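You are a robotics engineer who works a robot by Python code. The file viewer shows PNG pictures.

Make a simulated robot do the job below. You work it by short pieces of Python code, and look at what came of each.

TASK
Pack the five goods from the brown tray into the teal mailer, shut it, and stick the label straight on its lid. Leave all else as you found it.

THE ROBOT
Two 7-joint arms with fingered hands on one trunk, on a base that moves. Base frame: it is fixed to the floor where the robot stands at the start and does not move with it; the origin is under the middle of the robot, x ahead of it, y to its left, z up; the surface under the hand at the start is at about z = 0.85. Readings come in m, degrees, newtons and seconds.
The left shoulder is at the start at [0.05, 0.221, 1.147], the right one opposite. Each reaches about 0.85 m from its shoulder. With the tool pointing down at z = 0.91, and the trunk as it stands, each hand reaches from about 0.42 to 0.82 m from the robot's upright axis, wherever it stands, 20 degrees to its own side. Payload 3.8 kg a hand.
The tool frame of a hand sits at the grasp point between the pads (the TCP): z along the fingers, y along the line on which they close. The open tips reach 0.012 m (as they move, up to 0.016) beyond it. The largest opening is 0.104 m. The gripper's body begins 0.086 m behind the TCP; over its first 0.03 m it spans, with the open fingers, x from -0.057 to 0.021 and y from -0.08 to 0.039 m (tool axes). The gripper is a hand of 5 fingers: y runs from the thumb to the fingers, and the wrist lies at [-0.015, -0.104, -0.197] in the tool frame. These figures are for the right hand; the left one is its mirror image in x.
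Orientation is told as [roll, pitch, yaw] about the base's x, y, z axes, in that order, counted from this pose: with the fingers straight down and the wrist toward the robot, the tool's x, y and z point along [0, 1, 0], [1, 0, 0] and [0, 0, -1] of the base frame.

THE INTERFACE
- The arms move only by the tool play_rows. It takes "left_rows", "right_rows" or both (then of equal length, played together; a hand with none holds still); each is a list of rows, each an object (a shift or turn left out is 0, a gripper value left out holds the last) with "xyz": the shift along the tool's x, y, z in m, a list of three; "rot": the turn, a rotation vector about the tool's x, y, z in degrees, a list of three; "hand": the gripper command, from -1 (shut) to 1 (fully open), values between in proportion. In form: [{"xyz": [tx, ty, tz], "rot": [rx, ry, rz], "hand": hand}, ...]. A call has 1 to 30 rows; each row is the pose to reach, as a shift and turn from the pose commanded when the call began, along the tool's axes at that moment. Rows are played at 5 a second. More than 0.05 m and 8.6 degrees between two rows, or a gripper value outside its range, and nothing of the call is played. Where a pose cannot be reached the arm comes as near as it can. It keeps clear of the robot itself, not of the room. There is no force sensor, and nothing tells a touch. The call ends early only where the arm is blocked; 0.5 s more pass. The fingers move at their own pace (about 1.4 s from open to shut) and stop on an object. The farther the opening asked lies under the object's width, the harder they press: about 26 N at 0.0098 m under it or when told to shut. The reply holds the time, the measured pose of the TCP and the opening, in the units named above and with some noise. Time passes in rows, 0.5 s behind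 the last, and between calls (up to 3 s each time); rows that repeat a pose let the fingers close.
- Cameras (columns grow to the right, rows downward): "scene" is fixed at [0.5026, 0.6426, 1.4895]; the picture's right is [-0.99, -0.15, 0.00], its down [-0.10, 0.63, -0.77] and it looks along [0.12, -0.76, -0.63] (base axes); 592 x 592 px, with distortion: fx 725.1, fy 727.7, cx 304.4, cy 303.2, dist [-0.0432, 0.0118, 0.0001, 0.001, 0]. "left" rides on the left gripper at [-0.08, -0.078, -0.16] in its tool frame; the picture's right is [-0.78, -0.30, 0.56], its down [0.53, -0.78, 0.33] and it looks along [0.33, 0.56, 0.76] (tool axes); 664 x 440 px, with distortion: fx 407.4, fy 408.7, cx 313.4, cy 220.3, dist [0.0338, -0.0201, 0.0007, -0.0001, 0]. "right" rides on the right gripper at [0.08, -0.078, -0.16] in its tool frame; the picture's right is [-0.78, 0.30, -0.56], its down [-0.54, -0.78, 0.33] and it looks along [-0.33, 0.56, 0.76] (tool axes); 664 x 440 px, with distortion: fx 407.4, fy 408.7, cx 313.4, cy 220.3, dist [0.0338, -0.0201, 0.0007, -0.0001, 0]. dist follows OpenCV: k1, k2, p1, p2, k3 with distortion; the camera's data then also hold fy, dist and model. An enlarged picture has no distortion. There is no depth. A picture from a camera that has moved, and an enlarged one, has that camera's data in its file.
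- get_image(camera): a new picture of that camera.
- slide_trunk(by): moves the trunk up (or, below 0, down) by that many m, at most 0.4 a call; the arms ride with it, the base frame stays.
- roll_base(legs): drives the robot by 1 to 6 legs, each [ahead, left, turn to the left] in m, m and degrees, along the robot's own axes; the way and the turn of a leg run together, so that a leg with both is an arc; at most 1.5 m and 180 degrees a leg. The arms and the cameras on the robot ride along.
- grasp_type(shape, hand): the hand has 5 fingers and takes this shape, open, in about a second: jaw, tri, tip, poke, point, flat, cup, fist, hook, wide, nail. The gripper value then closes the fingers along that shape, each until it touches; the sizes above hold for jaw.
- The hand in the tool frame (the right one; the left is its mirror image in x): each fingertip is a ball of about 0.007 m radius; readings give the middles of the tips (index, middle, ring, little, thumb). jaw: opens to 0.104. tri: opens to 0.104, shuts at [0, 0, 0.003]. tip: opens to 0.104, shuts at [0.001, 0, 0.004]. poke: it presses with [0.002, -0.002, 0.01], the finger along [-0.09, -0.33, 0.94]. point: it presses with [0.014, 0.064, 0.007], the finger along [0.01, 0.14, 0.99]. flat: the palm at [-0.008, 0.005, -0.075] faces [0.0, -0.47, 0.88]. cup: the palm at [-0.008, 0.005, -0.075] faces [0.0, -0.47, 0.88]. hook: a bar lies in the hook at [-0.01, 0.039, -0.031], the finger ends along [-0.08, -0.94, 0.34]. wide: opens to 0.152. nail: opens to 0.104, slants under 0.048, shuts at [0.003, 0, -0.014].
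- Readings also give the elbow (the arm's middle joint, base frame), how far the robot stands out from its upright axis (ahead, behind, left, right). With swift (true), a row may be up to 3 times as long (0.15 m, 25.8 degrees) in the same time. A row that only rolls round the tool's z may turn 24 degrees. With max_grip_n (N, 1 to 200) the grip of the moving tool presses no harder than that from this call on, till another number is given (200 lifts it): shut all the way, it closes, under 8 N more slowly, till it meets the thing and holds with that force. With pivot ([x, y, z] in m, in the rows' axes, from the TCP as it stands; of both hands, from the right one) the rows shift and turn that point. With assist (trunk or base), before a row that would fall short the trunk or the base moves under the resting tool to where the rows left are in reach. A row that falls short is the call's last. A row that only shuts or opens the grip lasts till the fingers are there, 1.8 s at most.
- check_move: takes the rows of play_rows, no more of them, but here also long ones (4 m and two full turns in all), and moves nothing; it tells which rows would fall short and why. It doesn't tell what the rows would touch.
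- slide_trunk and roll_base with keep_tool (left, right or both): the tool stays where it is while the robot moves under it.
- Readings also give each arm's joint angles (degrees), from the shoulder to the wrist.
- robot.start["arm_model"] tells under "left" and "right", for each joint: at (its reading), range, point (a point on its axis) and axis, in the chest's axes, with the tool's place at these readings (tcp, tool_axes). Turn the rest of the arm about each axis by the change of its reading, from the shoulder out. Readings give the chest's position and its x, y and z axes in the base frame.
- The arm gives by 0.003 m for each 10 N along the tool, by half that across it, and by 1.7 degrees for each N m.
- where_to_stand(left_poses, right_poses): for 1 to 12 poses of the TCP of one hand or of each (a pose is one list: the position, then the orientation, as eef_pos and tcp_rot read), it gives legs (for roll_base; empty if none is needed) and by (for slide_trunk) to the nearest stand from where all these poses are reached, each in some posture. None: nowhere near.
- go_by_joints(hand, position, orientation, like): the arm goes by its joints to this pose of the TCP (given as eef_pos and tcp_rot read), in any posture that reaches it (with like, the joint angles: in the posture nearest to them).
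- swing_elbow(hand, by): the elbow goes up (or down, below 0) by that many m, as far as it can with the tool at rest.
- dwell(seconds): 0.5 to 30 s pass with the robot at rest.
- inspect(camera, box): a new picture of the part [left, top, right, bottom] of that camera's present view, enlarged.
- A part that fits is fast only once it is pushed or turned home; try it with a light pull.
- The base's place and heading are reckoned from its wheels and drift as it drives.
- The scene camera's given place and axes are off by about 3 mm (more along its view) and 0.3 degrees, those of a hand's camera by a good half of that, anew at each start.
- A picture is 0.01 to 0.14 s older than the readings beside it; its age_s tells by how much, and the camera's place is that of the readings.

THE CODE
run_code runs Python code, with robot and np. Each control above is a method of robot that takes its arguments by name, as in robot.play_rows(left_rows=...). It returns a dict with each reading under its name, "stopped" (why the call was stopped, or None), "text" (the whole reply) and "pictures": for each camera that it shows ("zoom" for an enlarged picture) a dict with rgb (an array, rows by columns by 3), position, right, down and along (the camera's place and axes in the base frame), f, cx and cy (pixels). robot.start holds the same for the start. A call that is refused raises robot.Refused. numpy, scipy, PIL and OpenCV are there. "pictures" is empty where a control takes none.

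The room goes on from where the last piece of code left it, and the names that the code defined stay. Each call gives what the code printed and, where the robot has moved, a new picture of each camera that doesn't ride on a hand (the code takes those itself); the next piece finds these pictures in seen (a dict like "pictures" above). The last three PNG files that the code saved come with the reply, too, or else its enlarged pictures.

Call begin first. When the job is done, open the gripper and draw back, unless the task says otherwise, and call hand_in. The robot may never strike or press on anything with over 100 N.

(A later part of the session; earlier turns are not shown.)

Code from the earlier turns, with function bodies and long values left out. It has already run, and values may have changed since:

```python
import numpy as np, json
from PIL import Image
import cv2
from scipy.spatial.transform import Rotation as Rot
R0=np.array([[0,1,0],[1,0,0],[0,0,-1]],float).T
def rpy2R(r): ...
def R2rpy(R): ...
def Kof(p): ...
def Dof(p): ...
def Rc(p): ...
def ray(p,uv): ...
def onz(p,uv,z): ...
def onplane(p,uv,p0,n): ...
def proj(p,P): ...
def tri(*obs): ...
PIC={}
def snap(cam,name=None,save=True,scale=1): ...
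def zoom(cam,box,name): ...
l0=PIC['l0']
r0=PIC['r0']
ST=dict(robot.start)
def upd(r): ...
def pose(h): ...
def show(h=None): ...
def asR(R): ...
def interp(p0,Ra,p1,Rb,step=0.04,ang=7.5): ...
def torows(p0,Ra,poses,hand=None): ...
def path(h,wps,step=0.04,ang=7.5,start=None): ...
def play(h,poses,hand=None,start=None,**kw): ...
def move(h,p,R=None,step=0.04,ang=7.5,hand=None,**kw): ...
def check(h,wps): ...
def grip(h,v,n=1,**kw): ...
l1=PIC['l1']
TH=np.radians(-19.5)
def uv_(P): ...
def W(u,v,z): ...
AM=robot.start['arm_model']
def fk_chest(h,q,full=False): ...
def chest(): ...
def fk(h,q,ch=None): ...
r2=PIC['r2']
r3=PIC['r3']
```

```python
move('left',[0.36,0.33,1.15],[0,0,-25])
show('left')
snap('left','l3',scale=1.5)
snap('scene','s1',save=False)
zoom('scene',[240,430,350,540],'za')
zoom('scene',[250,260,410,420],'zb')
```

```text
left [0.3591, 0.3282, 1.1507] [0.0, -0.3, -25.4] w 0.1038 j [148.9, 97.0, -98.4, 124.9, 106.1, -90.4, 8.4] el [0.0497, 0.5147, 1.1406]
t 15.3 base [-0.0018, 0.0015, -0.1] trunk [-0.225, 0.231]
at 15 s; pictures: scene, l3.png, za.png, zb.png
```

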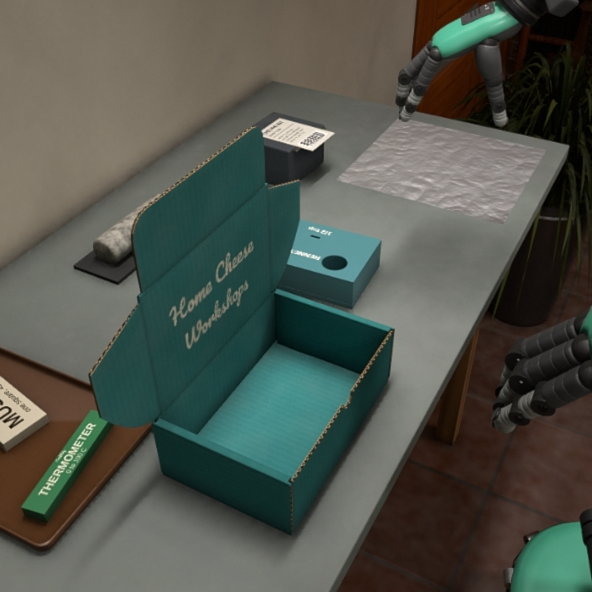

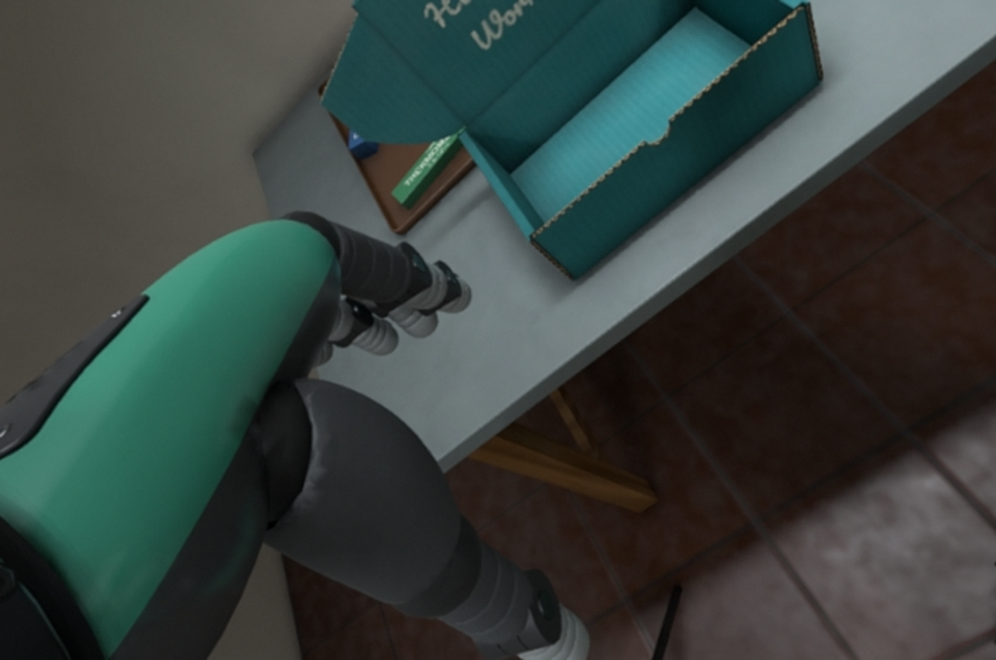

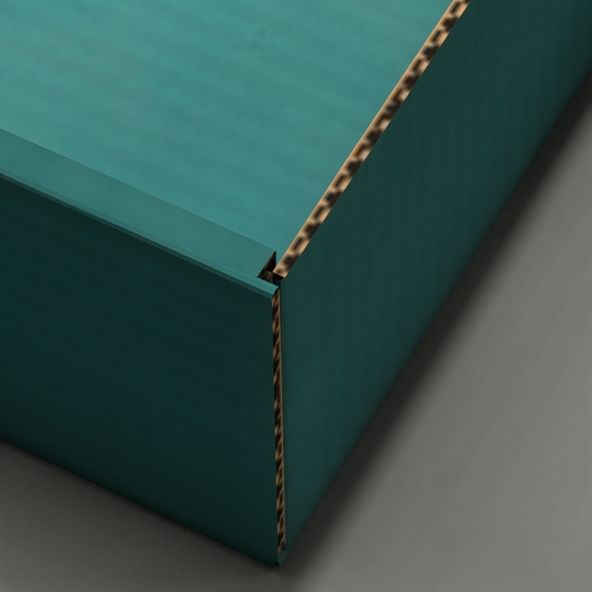

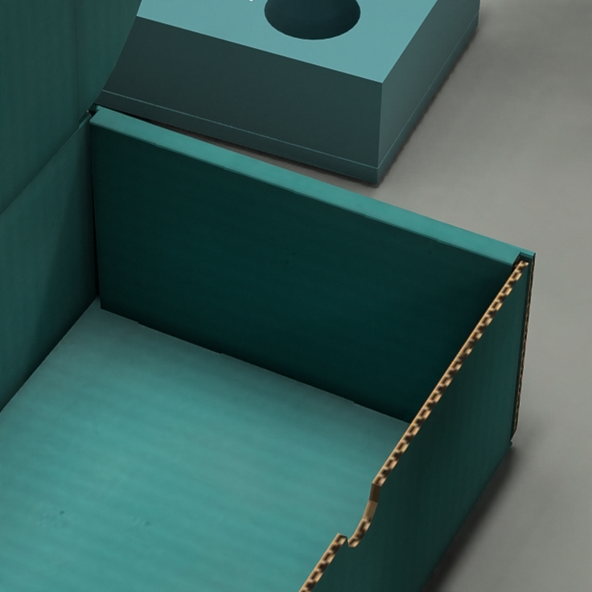

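```python
zoom('scene',[70,280,230,440],'zc')
zoom('scene',[115,115,315,315],'zd')
zoom('scene',[250,90,350,190],'ze')
```

```text
at 15 s; pictures: zc.png, zd.png, ze.png
```

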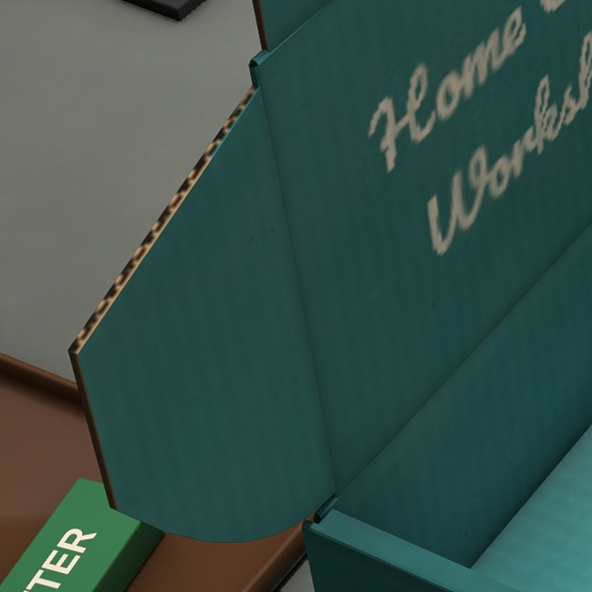

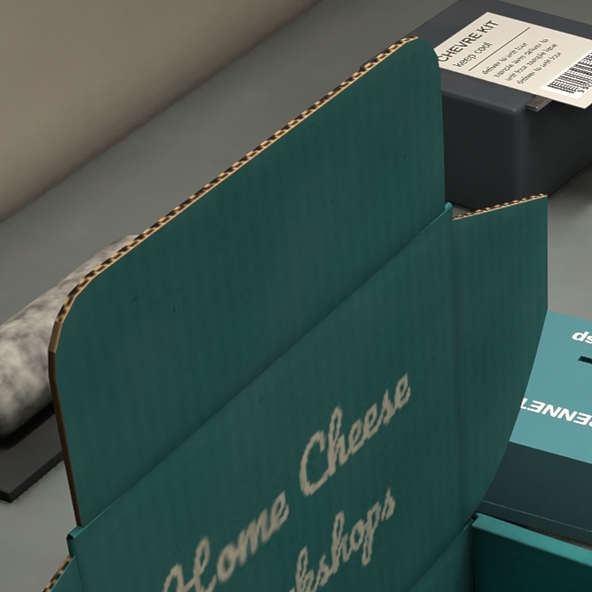

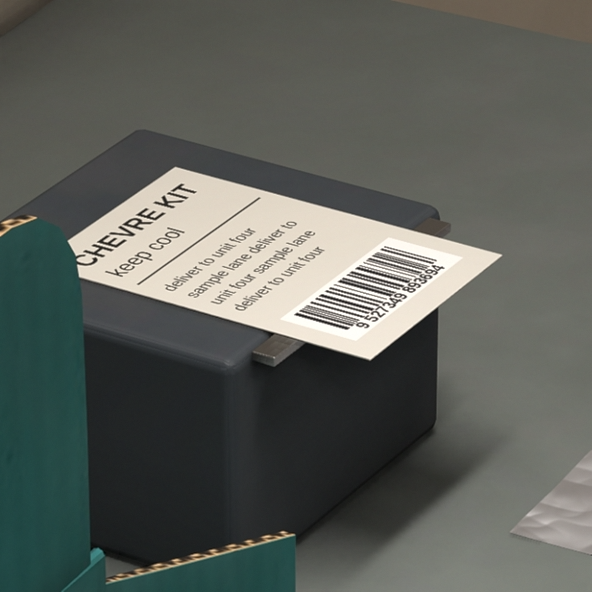

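```python
za,zb,zc,zd,ze,l3=[PIC[k] for k in ['za','zb','zc','zd','ze','l3']]
h=lambda a,b:(a/1.5,b/1.5)
obs=dict(
FLt=[(za,(275,292)),(l1,h(821,374)),(l3,h(531,237)),(l0,(431,86))],
FLb=[(za,(277,566)),(l1,h(832,405)),(l3,h(573,280)),(l0,(463,139))],
FRt=[(zb,(533,254)),(l3,h(808,3))],
FRb=[(zb,(513,443)),(l3,h(821,80))],
BLt=[(zc,(305,520)),(l1,h(675,245)),(l3,h(460,133))],
BRt=[(zb,(97,107)),(l1,h(930,20)),(r0,(111,114))],
LF1=[(zc,(72,350)),(l1,h(559,232)),(l3,h(322,103))],
LF2=[(zc,(113,508)),(l1,h(589,262))],
LidTL=[(zc,(253,62)),(l1,h(619,129)),(l3,h(355,3))],
TuckL=[(zd,(52,350)),(l1,h(587,57))],
RF1=[(zd,(546,195)),(r0,(248,88))],
RF2=[(zd,(547,315)),(r0,(209,140))],
)
for k,o in obs.items():
    X,e=tri(*o); print(k,X,uv_(X),e)
```

```text
FLt [0.5796 0.2317 0.9321] [0.4691 0.4119 0.9321] [0.0034, 0.0024, 0.0009, 0.0015]
FLb [0.58   0.2327 0.8493] [0.4691 0.413  0.8493] [0.0032, 0.0016, 0.0013, 0.0026]
FRt [0.496  0.0011 0.9328] [0.4672 0.1666 0.9328] [0.0011, 0.0011]
FRb [0.4966 0.0021 0.8507] [0.4674 0.1677 0.8507] [0.002, 0.002]
BLt [0.7303 0.1787 0.9306] [0.6287 0.4122 0.9306] [0.001, 0.0012, 0.0011]
BRt [ 0.646  -0.0503  0.9343] [0.6258 0.1682 0.9343] [0.0021, 0.0007, 0.0026]
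LF1 [0.7504 0.2383 1.0521] [0.6278 0.4751 1.0521] [0.0004, 0.0011, 0.0008]
LF2 [0.7527 0.2357 0.9939] [0.6309 0.4734 0.9939] [0.0001, 0.0001]
LidTL [0.7263 0.1676 1.0858] [0.6287 0.4005 1.0858] [0.0014, 0.0008, 0.0008]
TuckL [0.7246 0.1611 1.1484] [0.6293 0.3937 1.1484] [0.001, 0.001]
RF1 [ 0.6251 -0.1094  1.0546] [0.6258 0.1055 1.0546] [0.0012, 0.0012]
RF2 [ 0.6265 -0.1091  0.9985] [0.627  0.1062 0.9985] [0.0032, 0.0032]
at 15 s; pictures: none, as the robot has not moved
```

```python
move('right',[0.38,-0.30,1.08],[0,0,0])
upd(robot.slide_trunk(by=0.08)); show()
print(ST['chest position'],ST['chest axes'])
def drive(u,v,head,**kw):
    x,y,hd=ST['robot x, y, heading']; T=W(u,v,0); d=T[:2]-np.array([x,y]); c,s=np.cos(np.radians(hd)),np.sin(np.radians(hd))
    a,l=c*d[0]+s*d[1],-s*d[0]+c*d[1]
    legs=[[float(a),float(l),0.0]] if np.hypot(a,l)>0.003 else []
    if abs(head-hd)>0.3: legs.append([0,0,float(head-hd)])
    r=upd(robot.roll_base(legs=legs,**kw)); x,y,hd=ST['robot x, y, heading']; print('base uv',uv_(np.array([x,y,0])),hd); return r
drive(0.0,0.0,-19.5)
drive(0.10,0.30,-19.5)
show()
snap('left','l4',scale=1.5)
```

```text
left [0.3598, 0.3286, 1.229] [-0.1, 0.1, -25.3] w 0.1038 j [93.1, 95.6, -53.2, 122.3, 107.2, -83.4, 6.4] el [0.0236, 0.513, 1.2521]
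right [0.3813, -0.2991, 1.1575] [0.0, 0.2, 0.2] w 0.1038 j [78.4, 93.5, -49.7, 135.3, -96.3, 79.9, -136.7] el [0.0406, -0.5127, 1.2509]
t 17.9 base [-0.0018, 0.0015, -0.1] trunk [-0.305, 0.151]
[-0.0126, 0.0015, 1.2376] [[0.9982, 0.0, -0.0599], [0.0, 1.0, 0.0], [0.0599, 0.0, 0.9982]]
base uv [ 0.0035 -0.0031  0.    ] -19.0
base uv [0.0973 0.3065 0.    ] -19.1
left [0.6442, 0.449, 1.2294] [0.0, -0.2, -44.8] w 0.1038 j [93.3, 95.5, -53.2, 122.2, 107.2, -83.5, 6.4] el [0.3882, 0.7308, 1.2507]
right [0.4534, -0.149, 1.1599] [-0.1, 0.1, -19.4] w 0.1038 j [78.6, 93.4, -49.6, 135.2, -96.2, 80.1, -136.7] el [0.0578, -0.2385, 1.2517]
t 22.1 base [0.194, 0.2564, -19.1] trunk [-0.308, 0.149]
at 22 s; pictures: scene, l4.png
```

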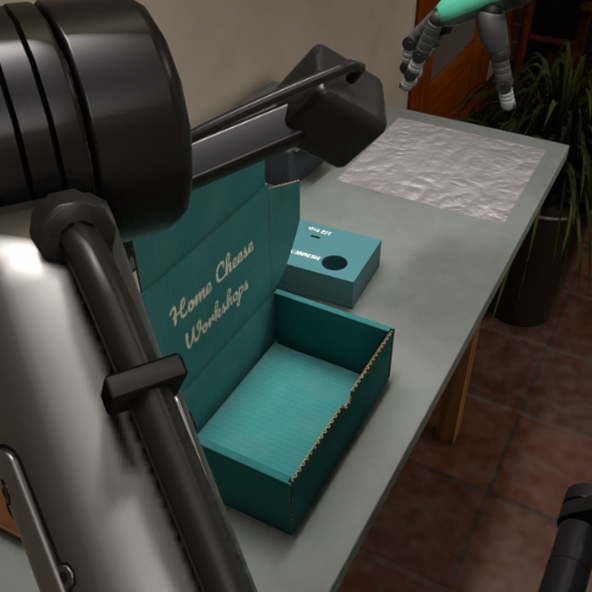

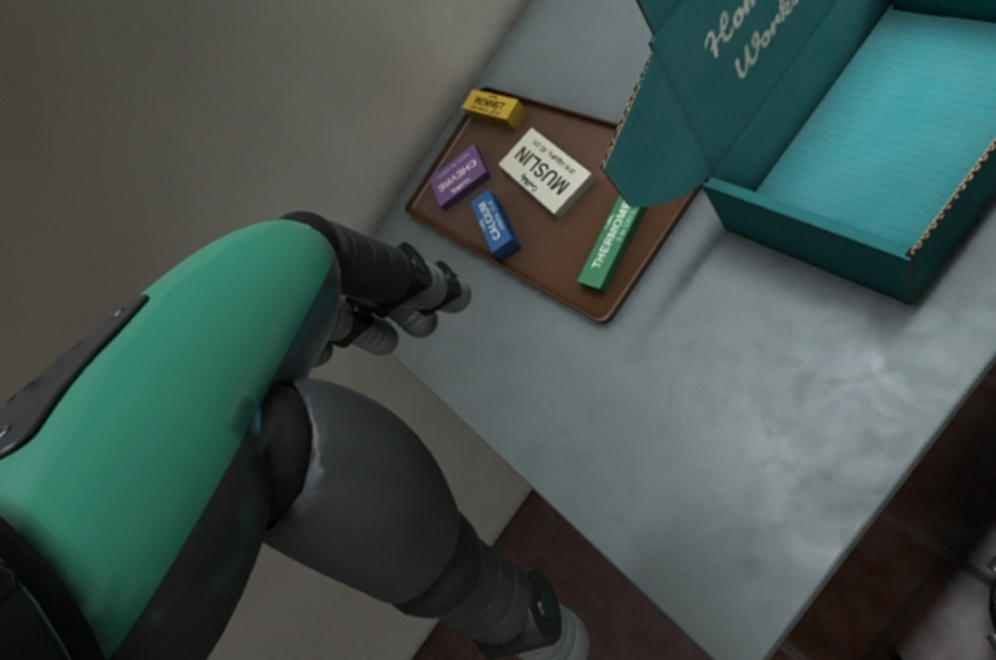

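```python
l4=PIC['l4']
print('FLb',uv_(onz(l4,h(911,304),0.85)),'BLb',uv_(onz(l4,h(725,228),0.85)),'FLt',uv_(onz(l4,h(911,260),0.9325)),'BLt',uv_(onz(l4,h(703,186),0.9325)))
def showuv(hd):
    p,R=pose(hd); P,Rt,pts=fk(hd,ST[hd+'_joint angles'])
    print(hd,'tcp',uv_(p),ST[hd+'_tcp_rot'],'w',ST[hd+'_width'],'el',uv_(np.array(ST[hd+'_elbow'])),'wr',uv_(pts[5]),'j',ST[hd+'_joint angles'])
showuv('left')
move('left',W(0.60,0.60,1.20),[0,-10,-35]); showuv('left')
upd(robot.slide_trunk(by=-0.06)); showuv('left')
snap('left','l5',scale=1.5)
```

```text
FLb [0.4651 0.4168 0.85  ] BLb [0.6266 0.4178 0.85  ] FLt [0.4636 0.4177 0.9325] BLt [0.6233 0.4203 0.9325]
left tcp [0.4574 0.6383 1.2294] [0.0, -0.2, -44.8] w 0.1038 el [0.122  0.8185 1.2507] wr [0.3697 0.6971 1.4262] j [93.3, 95.5, -53.2, 122.2, 107.2, -83.5, 6.4]
pos err [-0.0021 -0.003   0.0011]
left tcp [0.5991 0.5965 1.2011] [-0.2, -9.9, -35.0] w 0.1038 el [0.2201 0.8054 1.2377] wr [0.4727 0.6502 1.377 ] j [85.9, 76.4, -57.1, 112.4, 82.0, -70.3, 21.3]
left tcp [0.5993 0.5985 1.1409] [0.1, -10.0, -35.0] w 0.1038 el [0.2399 0.8025 1.1417] wr [0.4704 0.648  1.3178] j [64.1, 72.4, -27.8, 115.8, 77.2, -78.2, 20.8]
at 25 s; pictures: scene, l5.png
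```

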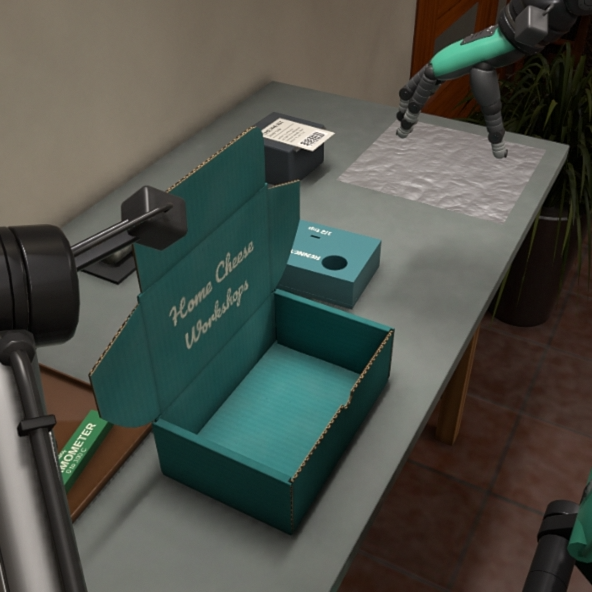

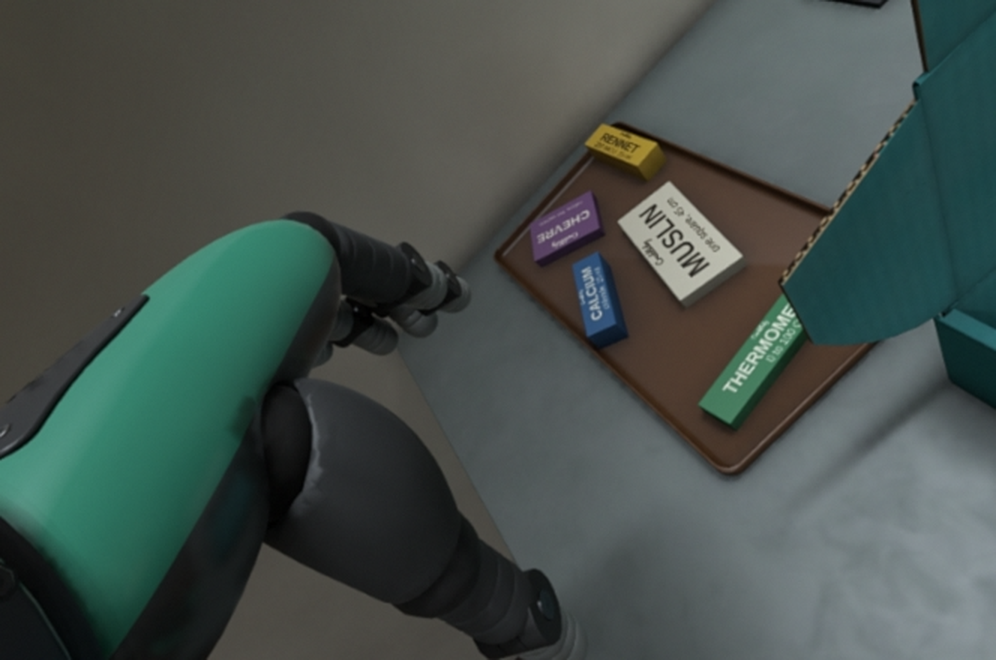

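```python
move('left',W(0.68,0.62,1.14),[0,-10,-45]); showuv('left')
x,y,hd=ST['robot x, y, heading']
upd(robot.roll_base(legs=[[0,0,-25.0]],keep_tool='left')); showuv('left')
drive(0.19,0.33,-45,keep_tool='left'); showuv('left'); showuv('right')
print(ST['chest position'],ST['chest axes'],ST['trunk travel left (down, up)'])
snap('left','l6',scale=1.5)
```

```text
pos err [ 0.0021 -0.0021  0.0005]
left tcp [0.6827 0.6187 1.1405] [-0.1, -9.8, -45.3] w 0.1038 el [0.3053 0.7675 1.1268] wr [0.5645 0.6929 1.3168] j [72.3, 57.4, -31.8, 90.9, 77.7, -79.9, -3.2]
left tcp [0.68   0.6212 1.1397] [-0.2, -10.0, -45.1] w 0.1038 el [0.2464 0.7693 1.2552] wr [0.5629 0.6951 1.3161] j [64.4, 121.0, -47.6, 106.9, 116.6, -51.7, -9.3]
base uv [0.1882 0.3238 0.    ] -44.3
left tcp [0.6822 0.6209 1.1398] [-0.2, -9.9, -45.1] w 0.1038 el [0.2526 0.7791 1.2614] wr [0.5645 0.6952 1.3165] j [75.0, 137.2, -53.7, 125.3, 121.0, -50.7, -7.6]
right tcp [ 0.409  -0.1058  1.1003] [-0.2, 0.2, -44.3] w 0.1038 el [-0.0068 -0.1456  1.2286] wr [ 0.308  -0.0746  1.2981] j [55.3, 102.7, -24.0, 137.7, -90.3, 73.0, -136.4]
[0.2896, 0.2418, 1.1768] [[0.7094, -0.6954, -0.1146], [0.7001, 0.7141, 0.0003], [0.0816, -0.0805, 0.9934]] [-0.248, 0.208]
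at 34 s; pictures: scene, l6.png
```

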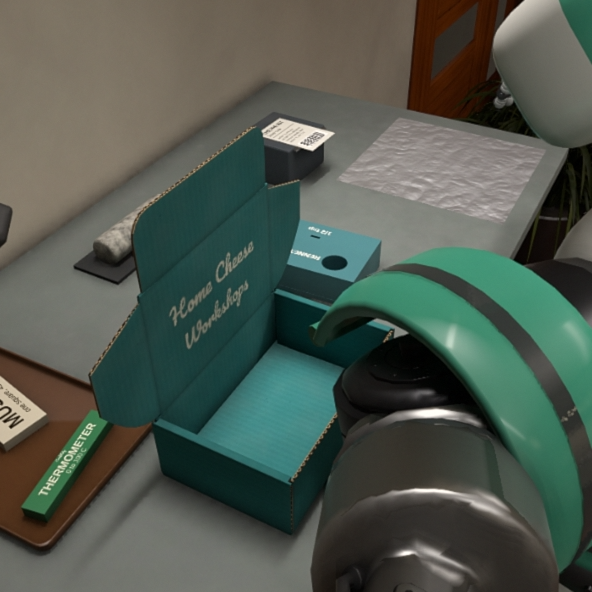

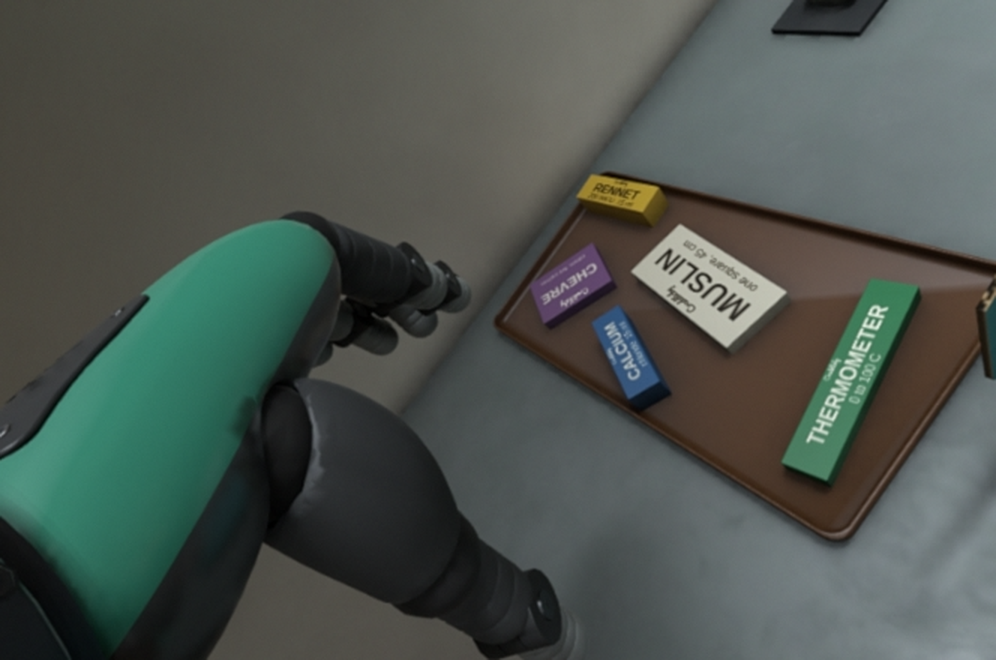

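```python
upd(robot.swing_elbow(hand='left',by=-0.12)); showuv('left')
move('left',W(0.84,0.60,1.08),[0,0,-55]); showuv('left')
snap('left','l7',scale=1.5)
move('left',W(0.86,0.52,1.08),[0,5,-35]); showuv('left')
snap('left','l8',scale=1.5)
```

```text
left tcp [0.6826 0.6209 1.1396] [-0.2, -9.9, -45.1] w 0.1038 el [0.3079 0.7969 1.1383] wr [0.5644 0.6938 1.3161] j [114.1, 123.8, -73.1, 125.4, 99.3, -74.3, 2.3]
left tcp [0.8386 0.5998 1.0811] [0.1, 0.0, -55.0] w 0.1038 el [0.4645 0.765  1.1775] wr [0.7626 0.6724 1.277 ] j [104.7, 91.6, -80.9, 89.3, 97.7, -71.2, -13.1]
pos err [ 0.0027 -0.0007 -0.0017]
left tcp [0.8628 0.5203 1.0783] [-0.1, 4.6, -34.9] w 0.1038 el [0.5149 0.7293 1.1901] wr [0.7802 0.5596 1.2837] j [103.7, 79.1, -80.2, 91.8, 79.9, -76.7, 22.3]
at 38 s; pictures: scene, l7.png, l8.png
```

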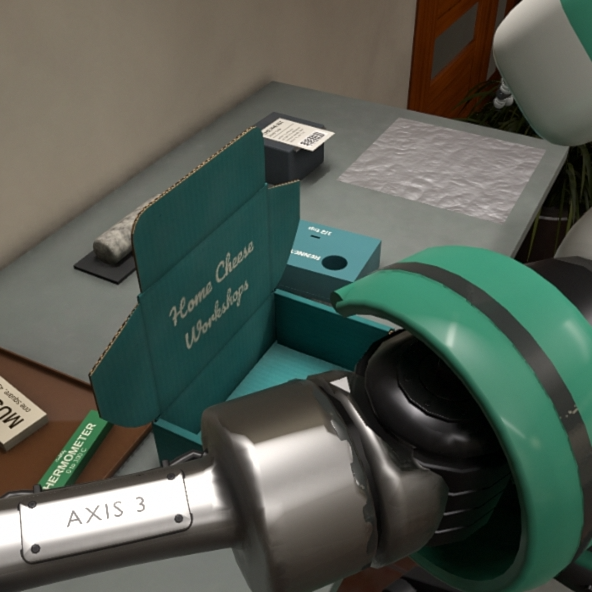

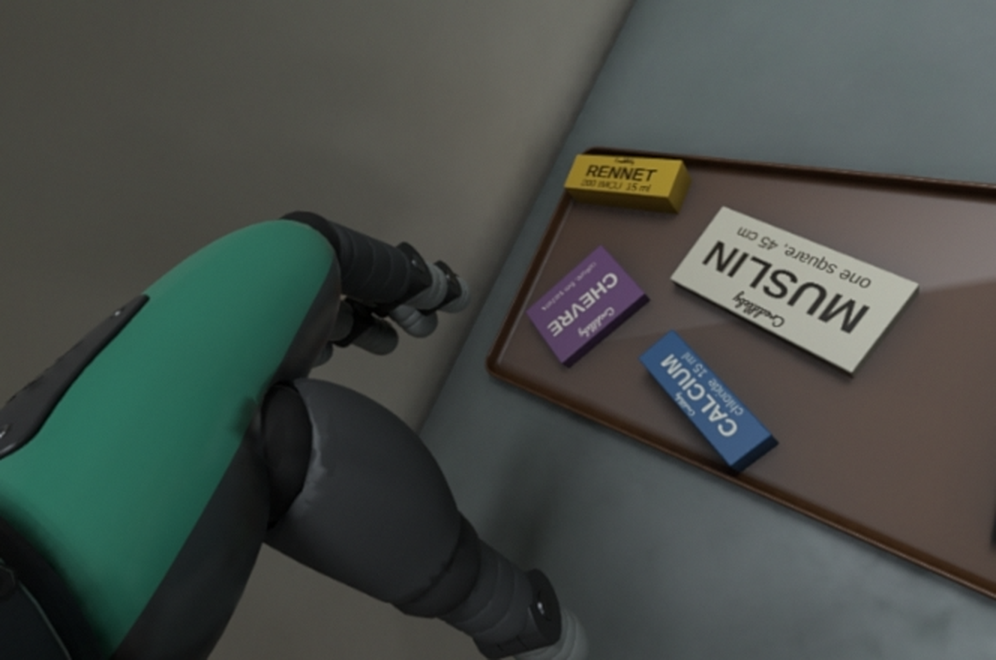

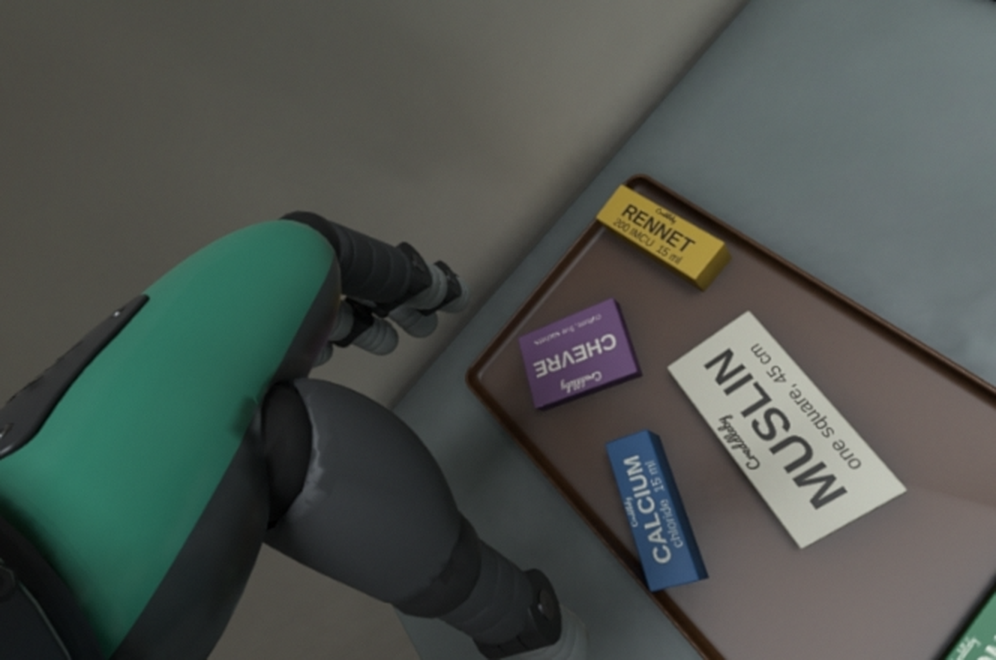

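```python
l5,l6,l7,l8=[PIC[k] for k in ['l5','l6','l7','l8']]
G=dict(
mus=[[(632,272),(671,277),(668,368)],[(680,225),(724,207),(749,311)],[(786,292),(918,285),(906,489)],[(727,348),(852,373),(802,548)]],
che=[[(594,244),(602,246),(613,299)],[(611,279),(645,294),(638,372)],[(548,325),(566,364),(537,408)],[(531,285),(527,314),(519,338)]],
cal=[[(592,322),(640,358),(606,442)],[(615,306),(671,331),(647,431)],[(660,382),(772,436),(697,580)],[(630,400),(731,465),(650,591)]],
ren=[[(591,175),(578,154),(621,185)],[(658,187),(682,160),(725,243)],[(643,213),(669,197),(696,279)],[(577,198),(565,187),(596,217)]])
def rectinfo(Q):
    Q=np.array(Q); c=Q.mean(0); a=(Q[1]-Q[0]+Q[2]-Q[3])/2; b=(Q[3]-Q[0]+Q[2]-Q[1])/2
    if np.linalg.norm(a)<np.linalg.norm(b): a,b=b,a
    return c,np.linalg.norm(a),np.linalg.norm(b),np.degrees(np.arctan2(a[1],a[0])),np.degrees(np.arctan2(b[1],b[0]))
for k,cs in G.items():
    Q=[]
    for c in cs:
        X,e=tri(*[(p,h(*uv)) for p,uv in zip([l6,l7,l8],c)]); Q.append(uv_(X)); print(' ',uv_(X),e)
    print(k,rectinfo(Q))
for c in [[(783,462),(699,404)],[(829,483),(735,425)]]:
    X,e=tri((l6,h(*c[0])),(l5,h(*c[1]))); print(uv_(X),e)
print('tray',[uv_(tri((l6,h(495,325)),(l7,h(486,365)),(l8,h(466,378)))[0])])
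for z in [0.868,0.872]:
    Q=[uv_(onz(l6,h(*uv),z)) for uv in [(872,279),(918,286),(829,483),(783,462)]]; print(rectinfo(Q))
print('wall',uv_(onz(l8,h(750,0),0.85)),uv_(onz(l8,h(400,400),0.85)))
```

```text
[0.9133 0.4658 0.8653] [0.001, 0.0001, 0.0012]
  [0.9034 0.4094 0.8644] [0.0009, 0.0009, 0.001]
  [0.7863 0.4311 0.8646] [0.0014, 0.0011, 0.0009]
  [0.7961 0.4875 0.8636] [0.0012, 0.0009, 0.0009]
mus (array([0.8498, 0.4485, 0.8645]), np.float64(0.11914523634408036), np.float64(0.0572602383208262), np.float64(169.48439879153366), np.float64(-99.91232462768478))
  [0.9746 0.4567 0.8633] [0.0016, 0.0006, 0.0016]
  [0.9245 0.4812 0.8674] [0.0014, 0.0016, 0.0006]
  [0.9593 0.5467 0.8605] [0.0019, 0.0013, 0.0026]
  [1.0074 0.5231 0.8642] [0.002, 0.0019, 0.0014]
che (array([0.9665, 0.5019, 0.8638]), np.float64(0.07417726845635121), np.float64(0.05465686723378479), np.float64(62.877042332594996), np.float64(153.93459580566514))
  [0.9033 0.5248 0.8766] [0.0011, 0.0015, 0.0013]
  [0.8908 0.5025 0.8797] [0.0007, 0.0009, 0.0006]
  [0.8151 0.5377 0.8762] [0.0015, 0.001, 0.0018]
  [0.8267 0.5617 0.8761] [0.0016, 0.0004, 0.0018]
cal (array([0.859 , 0.5317, 0.8772]), np.float64(0.08428261354994553), np.float64(0.026157305430752353), np.float64(154.63311117088878), np.float64(-117.3962784275173))
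  [1.0225 0.397  0.8787] [0.0005, 0.0007, 0.0011]
  [0.9387 0.3886 0.8788] [0.0008, 0.0007, 0.0006]
  [0.9371 0.4149 0.8751] [0.0007, 0.0008, 0.0009]
  [1.0224 0.4233 0.8746] [0.0007, 0.0009, 0.0013]
ren (array([0.9802, 0.406 , 0.8768]), np.float64(0.08497530051628333), np.float64(0.02659974517308005), np.float64(-174.3491457629609), np.float64(91.83986008640655))
[0.72   0.5325 0.8576] [0.003, 0.003]
[0.696  0.5259 0.8443] [0.0035, 0.0035]
tray [array([1.0224, 0.5748, 0.8578])]
(array([0.7149, 0.4662, 0.868 ]), np.float64(0.1396235020171588), np.float64(0.02704670429883705), np.float64(101.94851616432787), np.float64(-169.78548285856996))
(array([0.7133, 0.4674, 0.872 ]), np.float64(0.13828064554187958), np.float64(0.026786577303897538), np.float64(101.94851616432791), np.float64(-169.7854828585699))
wall [1.0678 0.2397 0.85  ] [1.0615 0.6356 0.85  ]
at 38 s; pictures: none, as the robot has not moved
```

```python
from scipy.optimize import least_squares
def TR(roll,pitch,yaw):
    "orientation given in table axes: yaw about z (rel. to table), then tilt: roll about u, pitch about v"
    Rt=Rot.from_euler('z',TH).as_matrix()
    return Rt@Rot.from_euler('xy',[roll,pitch],degrees=True).as_matrix()@Rot.from_euler('z',yaw,degrees=True).as_matrix()@R0
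def ik(hd,P,R,q0,ch=None,margin=3,wq=0.002):
    c,Rch=ch or chest(); Pc=Rch.T@(np.array(P)-c); Rcq=Rch.T@R
    rg=np.array(AM[hd]['range']); lo,hi=rg[:,0]+margin,rg[:,1]-margin
    q=np.clip(np.array(q0,float),lo,hi)
    for it in range(60):
        p,Rt,pts,axs=fk_chest(hd,q,True)
        e=np.r_[Pc-p,0.3*Rot.from_matrix(Rcq@Rt.T).as_rotvec()]
        if np.linalg.norm(e)<2e-4: break
        J=np.vstack([np.cross(axs,p-pts).T,0.3*axs.T])
        act=np.ones(7)
        for _ in range(3):
            Ja=J*act; dq=np.degrees(Ja.T@np.linalg.solve(Ja@Ja.T+4e-4*np.eye(6),e))
            bad=((q<=lo+1e-6)&(dq<0))|((q>=hi-1e-6)&(dq>0))
            if not bad.any(): break
            act[bad]=0
        m=np.abs(dq).max()
        if m>25: dq*=25/m
        q=np.clip(q+dq,lo,hi)
    return q,float(np.linalg.norm(e))
def ikall(hd,P,R,n=14,ch=None,seed=0):
    rng=np.random.default_rng(seed); rg=np.array(AM[hd]['range']); out=[]
    for i in range(n):
        q0=ST[hd+'_joint angles'] if i==0 else rng.uniform(rg[:,0],rg[:,1])*0.8
        q,e=ik(hd,P,R,q0,ch)
        if e<1e-3: out.append(q)
    return out
def rep(hd,name,P,R,ch=None):
    q,e=ik(hd,P,R,ST[hd+'_joint angles'],ch); pts=fk(hd,q,ch)[2]
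    print(f'{name:14s} err {e:.4f} q',np.round(q).astype(int),'el',np.round(uv_(pts[3]),2),'wr',np.round(uv_(pts[5]),2)); return q
print('shoulder',uv_(fk('left',ST['left_joint angles'])[2][1]))
rep('left','therm',W(0.715,0.466,0.865),TR(0,0,11))
rep('left','therm pitched',W(0.715,0.466,0.865),TR(0,15,11))
rep('left','mus',W(0.85,0.4485,0.862),TR(0,0,-100.5))
rep('left','cal',W(0.859,0.532,0.865),TR(0,0,-116))
rep('left','che',W(0.9665,0.502,0.862),TR(0,0,-27))
for t in [0,10,20,30]: rep('left',f'ren{t}',W(0.97,0.406,0.868),TR(0,-t,-85))
for v in [0.24,0.29,0.34]:
    rep('left',f'box90 {v}',W(0.55,v,0.865),TR(0,0,-90))
    rep('left',f'box90up {v}',W(0.55,v,1.0),TR(0,0,-90))
    rep('left',f'box0 {v}',W(0.56,v,0.865),TR(0,0,0))
    rep('left',f'box0up {v}',W(0.56,v,1.0),TR(0,0,0))
```

```text
shoulder [0.3215 0.5093 1.1726]
therm          err 0.0000 q [ 84  86 -99 131  36 -74  94] el [0.49 0.75 1.16] wr [0.61 0.46 1.06]
therm pitched  err 0.0001 q [ 87  82 -96 121  58 -76  81] el [0.5  0.74 1.16] wr [0.66 0.46 1.08]
mus            err 0.0002 q [ 82  58 -87  56 127 -73 -87] el [0.58 0.65 1.13] wr [0.88 0.55 1.06]
cal            err 0.0001 q [  84   49  -88   27  127  -94 -116] el [0.6  0.6  1.13] wr [0.92 0.62 1.06]
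che            err 0.0002 q [ 83  60 -89  57  95 -40  -7] el [0.57 0.66 1.13] wr [0.88 0.56 1.06]
ren0           err 0.0377 q [ 83  40 -82  30 122 -69 -80] el [0.61 0.56 1.12] wr [0.93 0.51 1.07]
ren10          err 0.0055 q [ 84  30 -79  11 122 -68 -94] el [0.61 0.51 1.12] wr [0.93 0.51 1.06]
ren20          err 0.0001 q [ 80  47 -80  43 119 -51 -87] el [0.6  0.6  1.11] wr [0.91 0.51 1.06]
ren30          err 0.0001 q [ 77  55 -82  59 117 -37 -86] el [0.58 0.64 1.11] wr [0.88 0.51 1.04]
box90 0.24     err 0.0000 q [ 84  62 -98 131  68 -42   8] el [0.57 0.67 1.13] wr [0.57 0.34 1.06]
box90up 0.24   err 0.0000 q [ 96  65 -85 135  90 -57   6] el [0.57 0.67 1.17] wr [0.57 0.34 1.2 ]
box0 0.24      err 0.0001 q [  81   37  -99  132   37 -104  119] el [0.6  0.55 1.1 ] wr [0.46 0.26 1.06]
box0up 0.24    err 0.0000 q [  99   37  -87  136   62 -111  117] el [0.61 0.54 1.18] wr [0.46 0.26 1.2 ]
box90 0.29     err 0.0000 q [ 83  74 -99 136  72 -41  -1] el [0.53 0.71 1.14] wr [0.56 0.39 1.06]
box90up 0.29   err 0.0002 q [ 97  77 -85 140  95 -56  -2] el [0.53 0.72 1.18] wr [0.57 0.39 1.2 ]
box0 0.29      err 0.0000 q [  81   48 -101  140   33 -102  118] el [0.59 0.6  1.11] wr [0.46 0.31 1.06]
box0up 0.29    err 0.0156 q [  98   46  -85  141   63 -111  113] el [0.6  0.59 1.18] wr [0.47 0.29 1.2 ]
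box90 0.34     err 0.0000 q [  83   86 -100  139   79  -39  -14] el [0.49 0.75 1.16] wr [0.57 0.44 1.06]
box90up 0.34   err 0.0094 q [ 97  88 -85 141 104 -58 -14] el [0.48 0.76 1.18] wr [0.58 0.44 1.2 ]
box0 0.34      err 0.0288 q [  76   55  -98  141   31 -100  112] el [0.58 0.64 1.1 ] wr [0.47 0.33 1.05]
box0up 0.34    err 0.0476 q [  97   53  -82  141   66 -110  106] el [0.59 0.62 1.18] wr [0.49 0.31 1.21]
at 38 s; pictures: none, as the robot has not moved
```

```python
move('left',W(0.80,0.60,1.05),TR(0,0,-70)); showuv('left')
FT={}
for shape in ['jaw','tri','tip']:
    upd(robot.grasp_type(shape=shape,hand='left'))
    for v in [1,0.6,0.3,0,-0.3,-0.6,-1]:
        grip('left',v); FT[shape,v]=(ST['left_width'],np.array(ST['left_fingertips']))
        print(shape,v,ST['left_width'],np.round(np.array(ST['left_fingertips'])*1000).astype(int).tolist())
    snap('left','sh_'+shape)
```

```text
left tcp [0.7988 0.6001 1.0507] [-0.4, 0.1, -89.7] w 0.1038 el [0.4639 0.7669 1.1768] wr [0.7773 0.7049 1.2484] j [97.3, 92.0, -78.3, 83.7, 118.3, -80.1, -53.1]
jaw 1 0.1038 [[-6, 58, 2], [11, 59, 4], [28, 59, 0], [43, 57, -19], [0, -59, 2]]
jaw 0.6 0.0841 [[-6, 49, 4], [11, 49, 4], [27, 49, 0], [43, 50, -14], [0, -49, 2]]
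jaw 0.3 0.0675 [[-6, 42, 4], [11, 41, 4], [26, 42, 0], [42, 40, -12], [0, -40, 3]]
jaw 0 0.0514 [[-6, 32, 4], [11, 33, 4], [27, 34, 1], [43, 36, -14], [0, -34, 3]]
jaw -0.3 0.0354 [[-6, 25, 4], [11, 25, 4], [27, 26, 0], [42, 28, -12], [0, -26, 4]]
jaw -0.6 0.0208 [[-6, 17, 4], [11, 18, 3], [27, 18, -1], [42, 20, -12], [0, -18, 3]]
jaw -1 0.0 [[-7, 5, 4], [11, 2, 2], [27, 4, 0], [43, 6, -12], [0, -2, 2]]
tri 1 0.0975 [[-9, 53, 4], [9, 59, 4], [25, -7, -55], [36, -10, -61], [1, -60, 1]]
tri 0.6 0.0826 [[-8, 48, 6], [10, 45, 3], [25, -7, -57], [37, -8, -63], [0, -41, 4]]
tri 0.3 0.0678 [[-9, 42, 4], [9, 40, 4], [26, -7, -55], [36, -8, -62], [0, -42, 3]]
tri 0 0.0515 [[-9, 33, 4], [9, 34, 4], [26, -7, -55], [37, -8, -63], [0, -33, 3]]
tri -0.3 0.0327 [[-9, 25, 4], [9, 24, 4], [25, -7, -56], [36, -9, -61], [0, -24, 4]]
tri -0.6 0.0219 [[-8, 16, 4], [10, 18, 3], [25, -7, -55], [36, -9, -61], [0, -18, 3]]
tri -1 0.0 [[-8, 4, 3], [9, 2, 3], [24, -7, -56], [36, -9, -63], [0, -3, 2]]
tip 1 0.1017 [[-1, 58, 2], [9, -4, -47], [24, -7, -56], [36, -9, -62], [0, -60, 0]]
tip 0.6 0.0834 [[-1, 49, 4], [9, -4, -48], [24, -7, -56], [36, -9, -62], [0, -50, 4]]
tip 0.3 0.069 [[0, 40, 4], [8, -4, -47], [24, -7, -56], [36, -9, -62], [0, -41, 3]]
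tip 0 0.0519 [[0, 32, 4], [9, -4, -48], [24, -7, -56], [36, -9, -62], [0, -35, 3]]
tip -0.3 0.0347 [[0, 25, 4], [9, -4, -47], [25, -7, -55], [36, -8, -62], [0, -26, 3]]
tip -0.6 0.0185 [[-1, 18, 4], [9, -4, -47], [25, -7, -55], [37, -8, -61], [0, -18, 3]]
tip -1 0.0 [[-2, 2, 3], [9, -4, -49], [25, -7, -56], [37, -7, -64], [1, -8, 3]]
at 67 s; pictures: scene, sh_jaw.png, sh_tri.png, sh_tip.png
```

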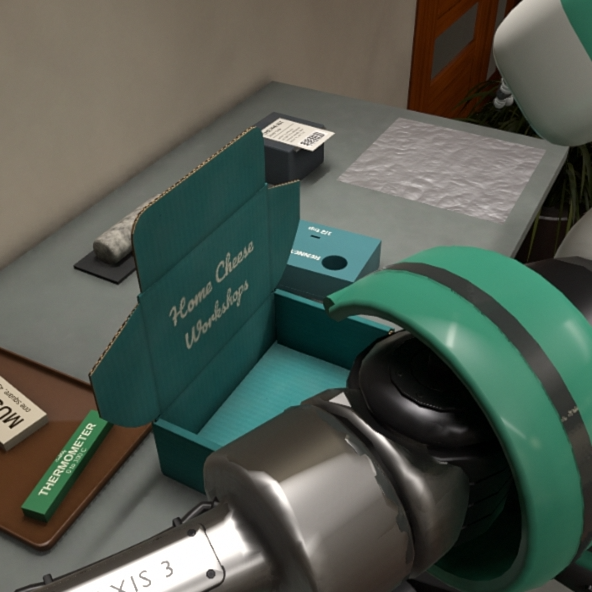

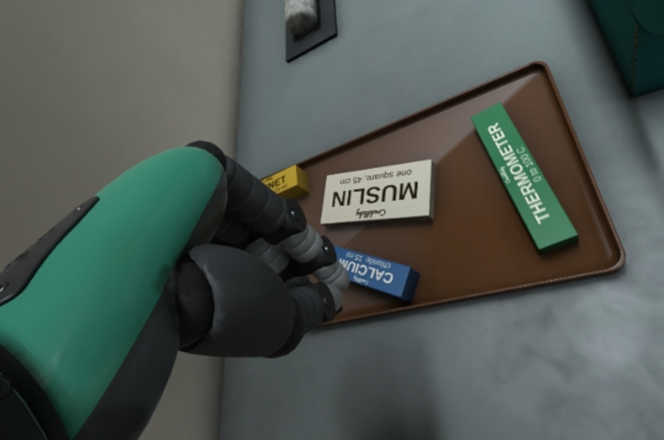

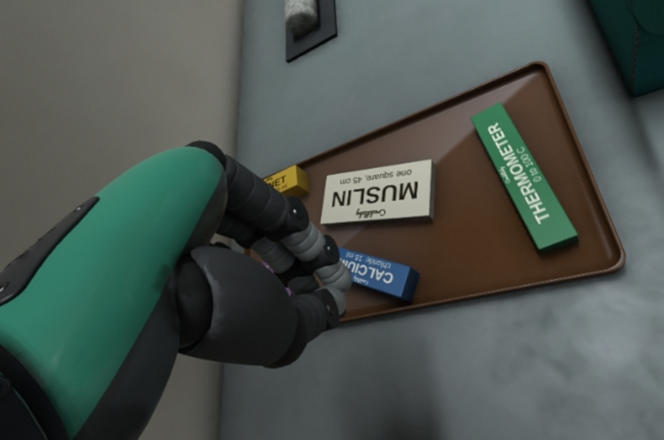

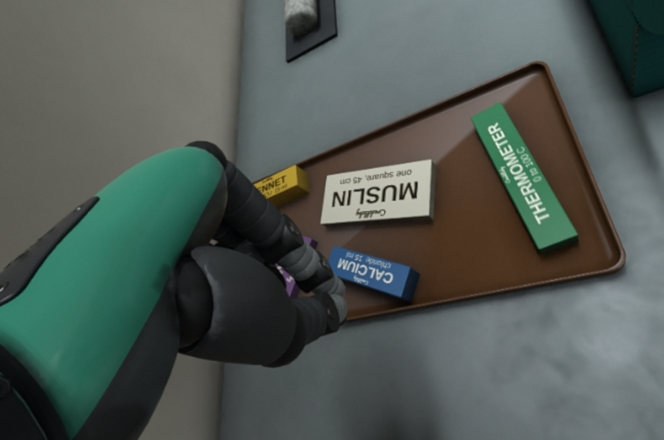

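```python
l9=PIC['sh_tip']
for nm,cs in dict(mus=[(321,223),(327,175),(432,159),(430,216)]).items():
    Q=[]
    for c,c9 in zip(G[nm],cs):
        X,e=tri(*[(p,h(*uv)) for p,uv in zip([l6,l7,l8],c)],(l9,c9)); Q.append(uv_(X)); print(' ',uv_(X),e)
    print(nm,rectinfo(Q))
Q=[]
for a,b in zip([(872,279),(918,286),(829,483),(783,462)],[(471,117),(500,102),(577,233),(538,250)]):
    X,e=tri((l6,h(*a)),(l9,b)); Q.append(uv_(X)); print(uv_(X),e)
print(rectinfo(Q))
def rel(hd,d,n=1,hand=None,**kw):
    "shift by d (base axes) from the commanded pose"
    p,R=pose(hd); d=np.array(d,float)
    rows=[dict(xyz=[float(x) for x in R.T@d*(i+1)/n]) for i in range(n)]
    if hand is not None:
        for r in rows: r['hand']=float(hand)
    return upd(robot.play_rows(**{hd+'_rows':rows},**kw))
def probe(hd,dirv,step,nmax,thr=0.002,verbose=True):
    dirv=np.array(dirv,float); p0=pose(hd)[0]; log=[]
    for i in range(nmax):
        r=rel(hd,dirv*step); got=(pose(hd)[0]-p0)@dirv; lag=(i+1)*step-got; log.append((round(pose(hd)[0][2],4),round(lag,4)))
        if lag>thr or r.get('stopped'): break
    if verbose: print(log, np.round(np.array(ST[hd+'_fingertips'])*1000).astype(int).tolist())
    return log
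grip('left',-0.85)
move('left',W(0.775,0.53,0.93),TR(0,0,-80)); move('left',W(0.775,0.53,0.876),TR(0,0,-80),step=0.015); showuv('left')
probe('left',[0,0,-1],0.002,9,thr=0.0025)
snap('left','probe',scale=1.5)
rel('left',[0,0,0.06],3)
```

```text
[0.9124 0.4658 0.8664] [0.0008, 0.0004, 0.0015, 0.0011]
  [0.902  0.4097 0.8667] [0.0006, 0.0012, 0.0015, 0.0013]
  [0.7854 0.4312 0.8657] [0.001, 0.0013, 0.0017, 0.002]
  [0.7956 0.4875 0.8637] [0.0011, 0.0008, 0.0014, 0.0015]
mus (array([0.8489, 0.4485, 0.8656]), np.float64(0.11874370997026767), np.float64(0.05710646437005125), np.float64(169.52532984299668), np.float64(-100.35701693175893))
[0.7416 0.4011 0.8686] [0.0003, 0.0003]
[0.7155 0.3965 0.8694] [0.0007, 0.0007]
[0.6874 0.5316 0.8665] [0.0007, 0.0007]
[0.7159 0.5366 0.8629] [0.0008, 0.0008]
(array([0.7151, 0.4664, 0.8668]), np.float64(0.1379735319743586), np.float64(0.02776991214999386), np.float64(101.26350461457223), np.float64(-169.99156008202013))
left tcp [0.7763 0.529  0.8776] [0.1, 0.3, -99.8] w 0.0059 el [0.4801 0.7548 1.1637] wr [0.7732 0.6344 1.0752] j [80.6, 87.7, -89.3, 90.6, 124.1, -55.6, -67.8]
[(np.float64(0.8756), np.float64(-0.0)), (np.float64(0.8738), np.float64(0.0002)), (np.float64(0.8715), np.float64(-0.0001)), (np.float64(0.8691), np.float64(-0.0005)), (np.float64(0.8668), np.float64(-0.0008)), (np.float64(0.8651), np.float64(-0.0005)), (np.float64(0.8651), np.float64(0.0015)), (np.float64(0.865), np.float64(0.0034))] [[-1, 10, 4], [9, -4, -47], [26, -7, -56], [37, -8, -62], [0, -12, 3]]
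at 76 s; pictures: scene, probe.png
```

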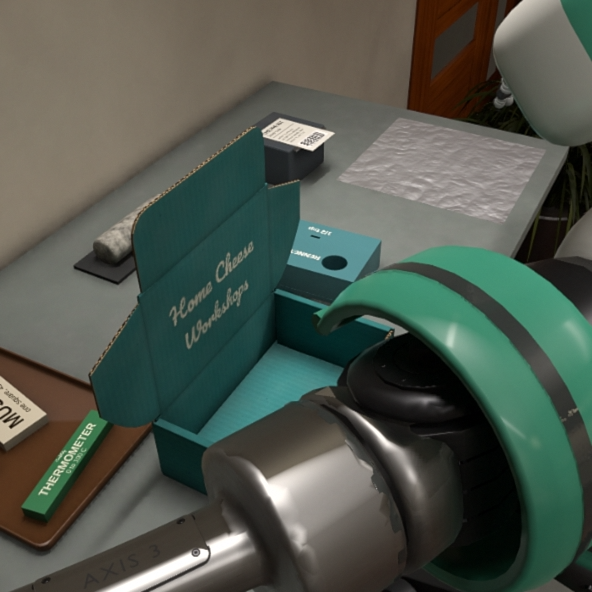

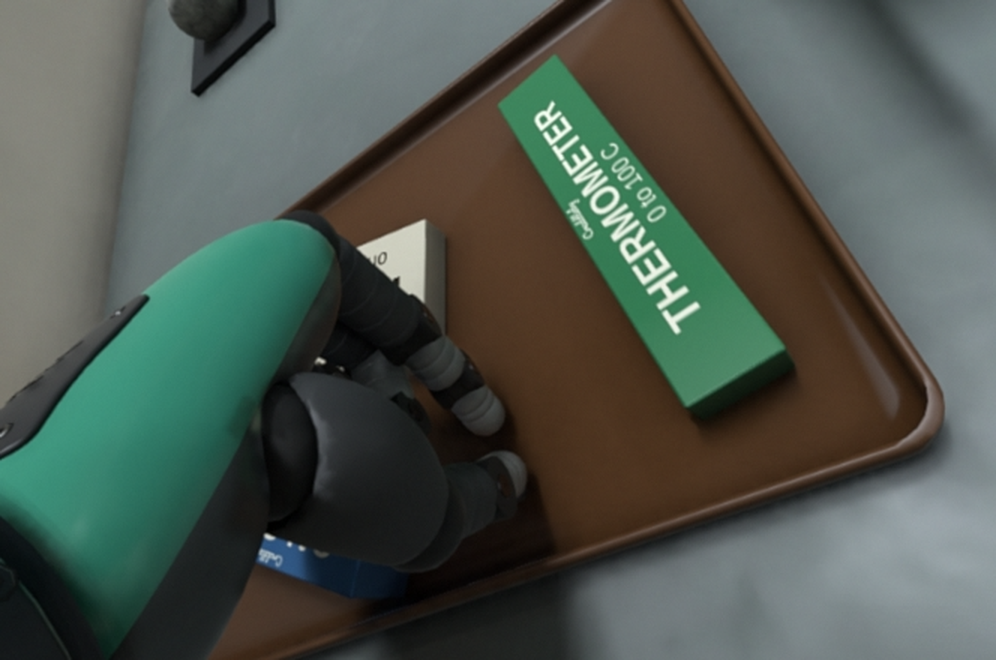

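```python
def rect(c,L,Wd,ang,z):
    a=np.radians(ang); e1=np.array([np.cos(a),np.sin(a)]);e2=np.array([-np.sin(a),np.cos(a)])
    return [W(*(np.array(c)+e1*s*L/2+e2*t*Wd/2),z) for s,t in [(-1,-1),(1,-1),(1,1),(-1,1)]]
def overlay(p,name,polys=[],pts=[],scale=1.5,gain=1.0):
    im=cv2.resize(np.clip(p['rgb']*gain,0,255).astype(np.uint8),None,fx=scale,fy=scale,interpolation=cv2.INTER_CUBIC)
    for poly in polys:
        P=np.array(poly); P=np.vstack([np.linspace(P[i],P[(i+1)%len(P)],8) for i in range(len(P))])
        ok=((P-p['position'])@np.array(p['along']))>0.02
        if ok.all():
            q=(proj(p,P)+0.5)*scale-0.5; cv2.polylines(im,[np.round(q*16).astype(np.int32)],True,(255,255,0),1,cv2.LINE_AA,4)
    for P in pts:
        q=(proj(p,P)[0]+0.5)*scale-0.5; cv2.drawMarker(im,tuple(int(round(x)) for x in q),(255,0,0),cv2.MARKER_CROSS,10,1)
    Image.fromarray(im).save(name+'.png')
GOODS=dict(mus=((0.849,0.4485),0.119,0.057,-10.4,0.868),che=((0.966,0.502),0.074,0.055,63,0.866),cal=((0.858,0.532),0.084,0.026,-26,0.880),ren=((0.979,0.406),0.085,0.026,5,0.880),the=((0.715,0.4664),0.138,0.027,101,0.869))
def w2h(w): return float(np.clip(w/0.052-1,-1,1))
def tips(hd):
    p,R=pose(hd); return p+np.array(ST[hd+'_fingertips'])@R.T
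upd(robot.grasp_type(shape='tri',hand='left'))
move('left',W(0.849,0.4485,0.93),TR(0,0,-100.4),hand=w2h(0.076)); grip('left',w2h(0.076)); showuv('left')
p=snap('left','g1',save=False); overlay(p,'g1',[rect(*g) for g in GOODS.values()],list(tips('left')[[0,1,4]]))
```

```text
left tcp [0.8487 0.4483 0.9308] [-0.2, -0.2, -119.6] w 0.0753 el [0.5727 0.6597 1.1476] wr [0.8822 0.5497 1.1275] j [87.0, 60.9, -83.3, 60.5, 123.6, -78.6, -80.8]
at 79 s; pictures: scene, g1.png
```

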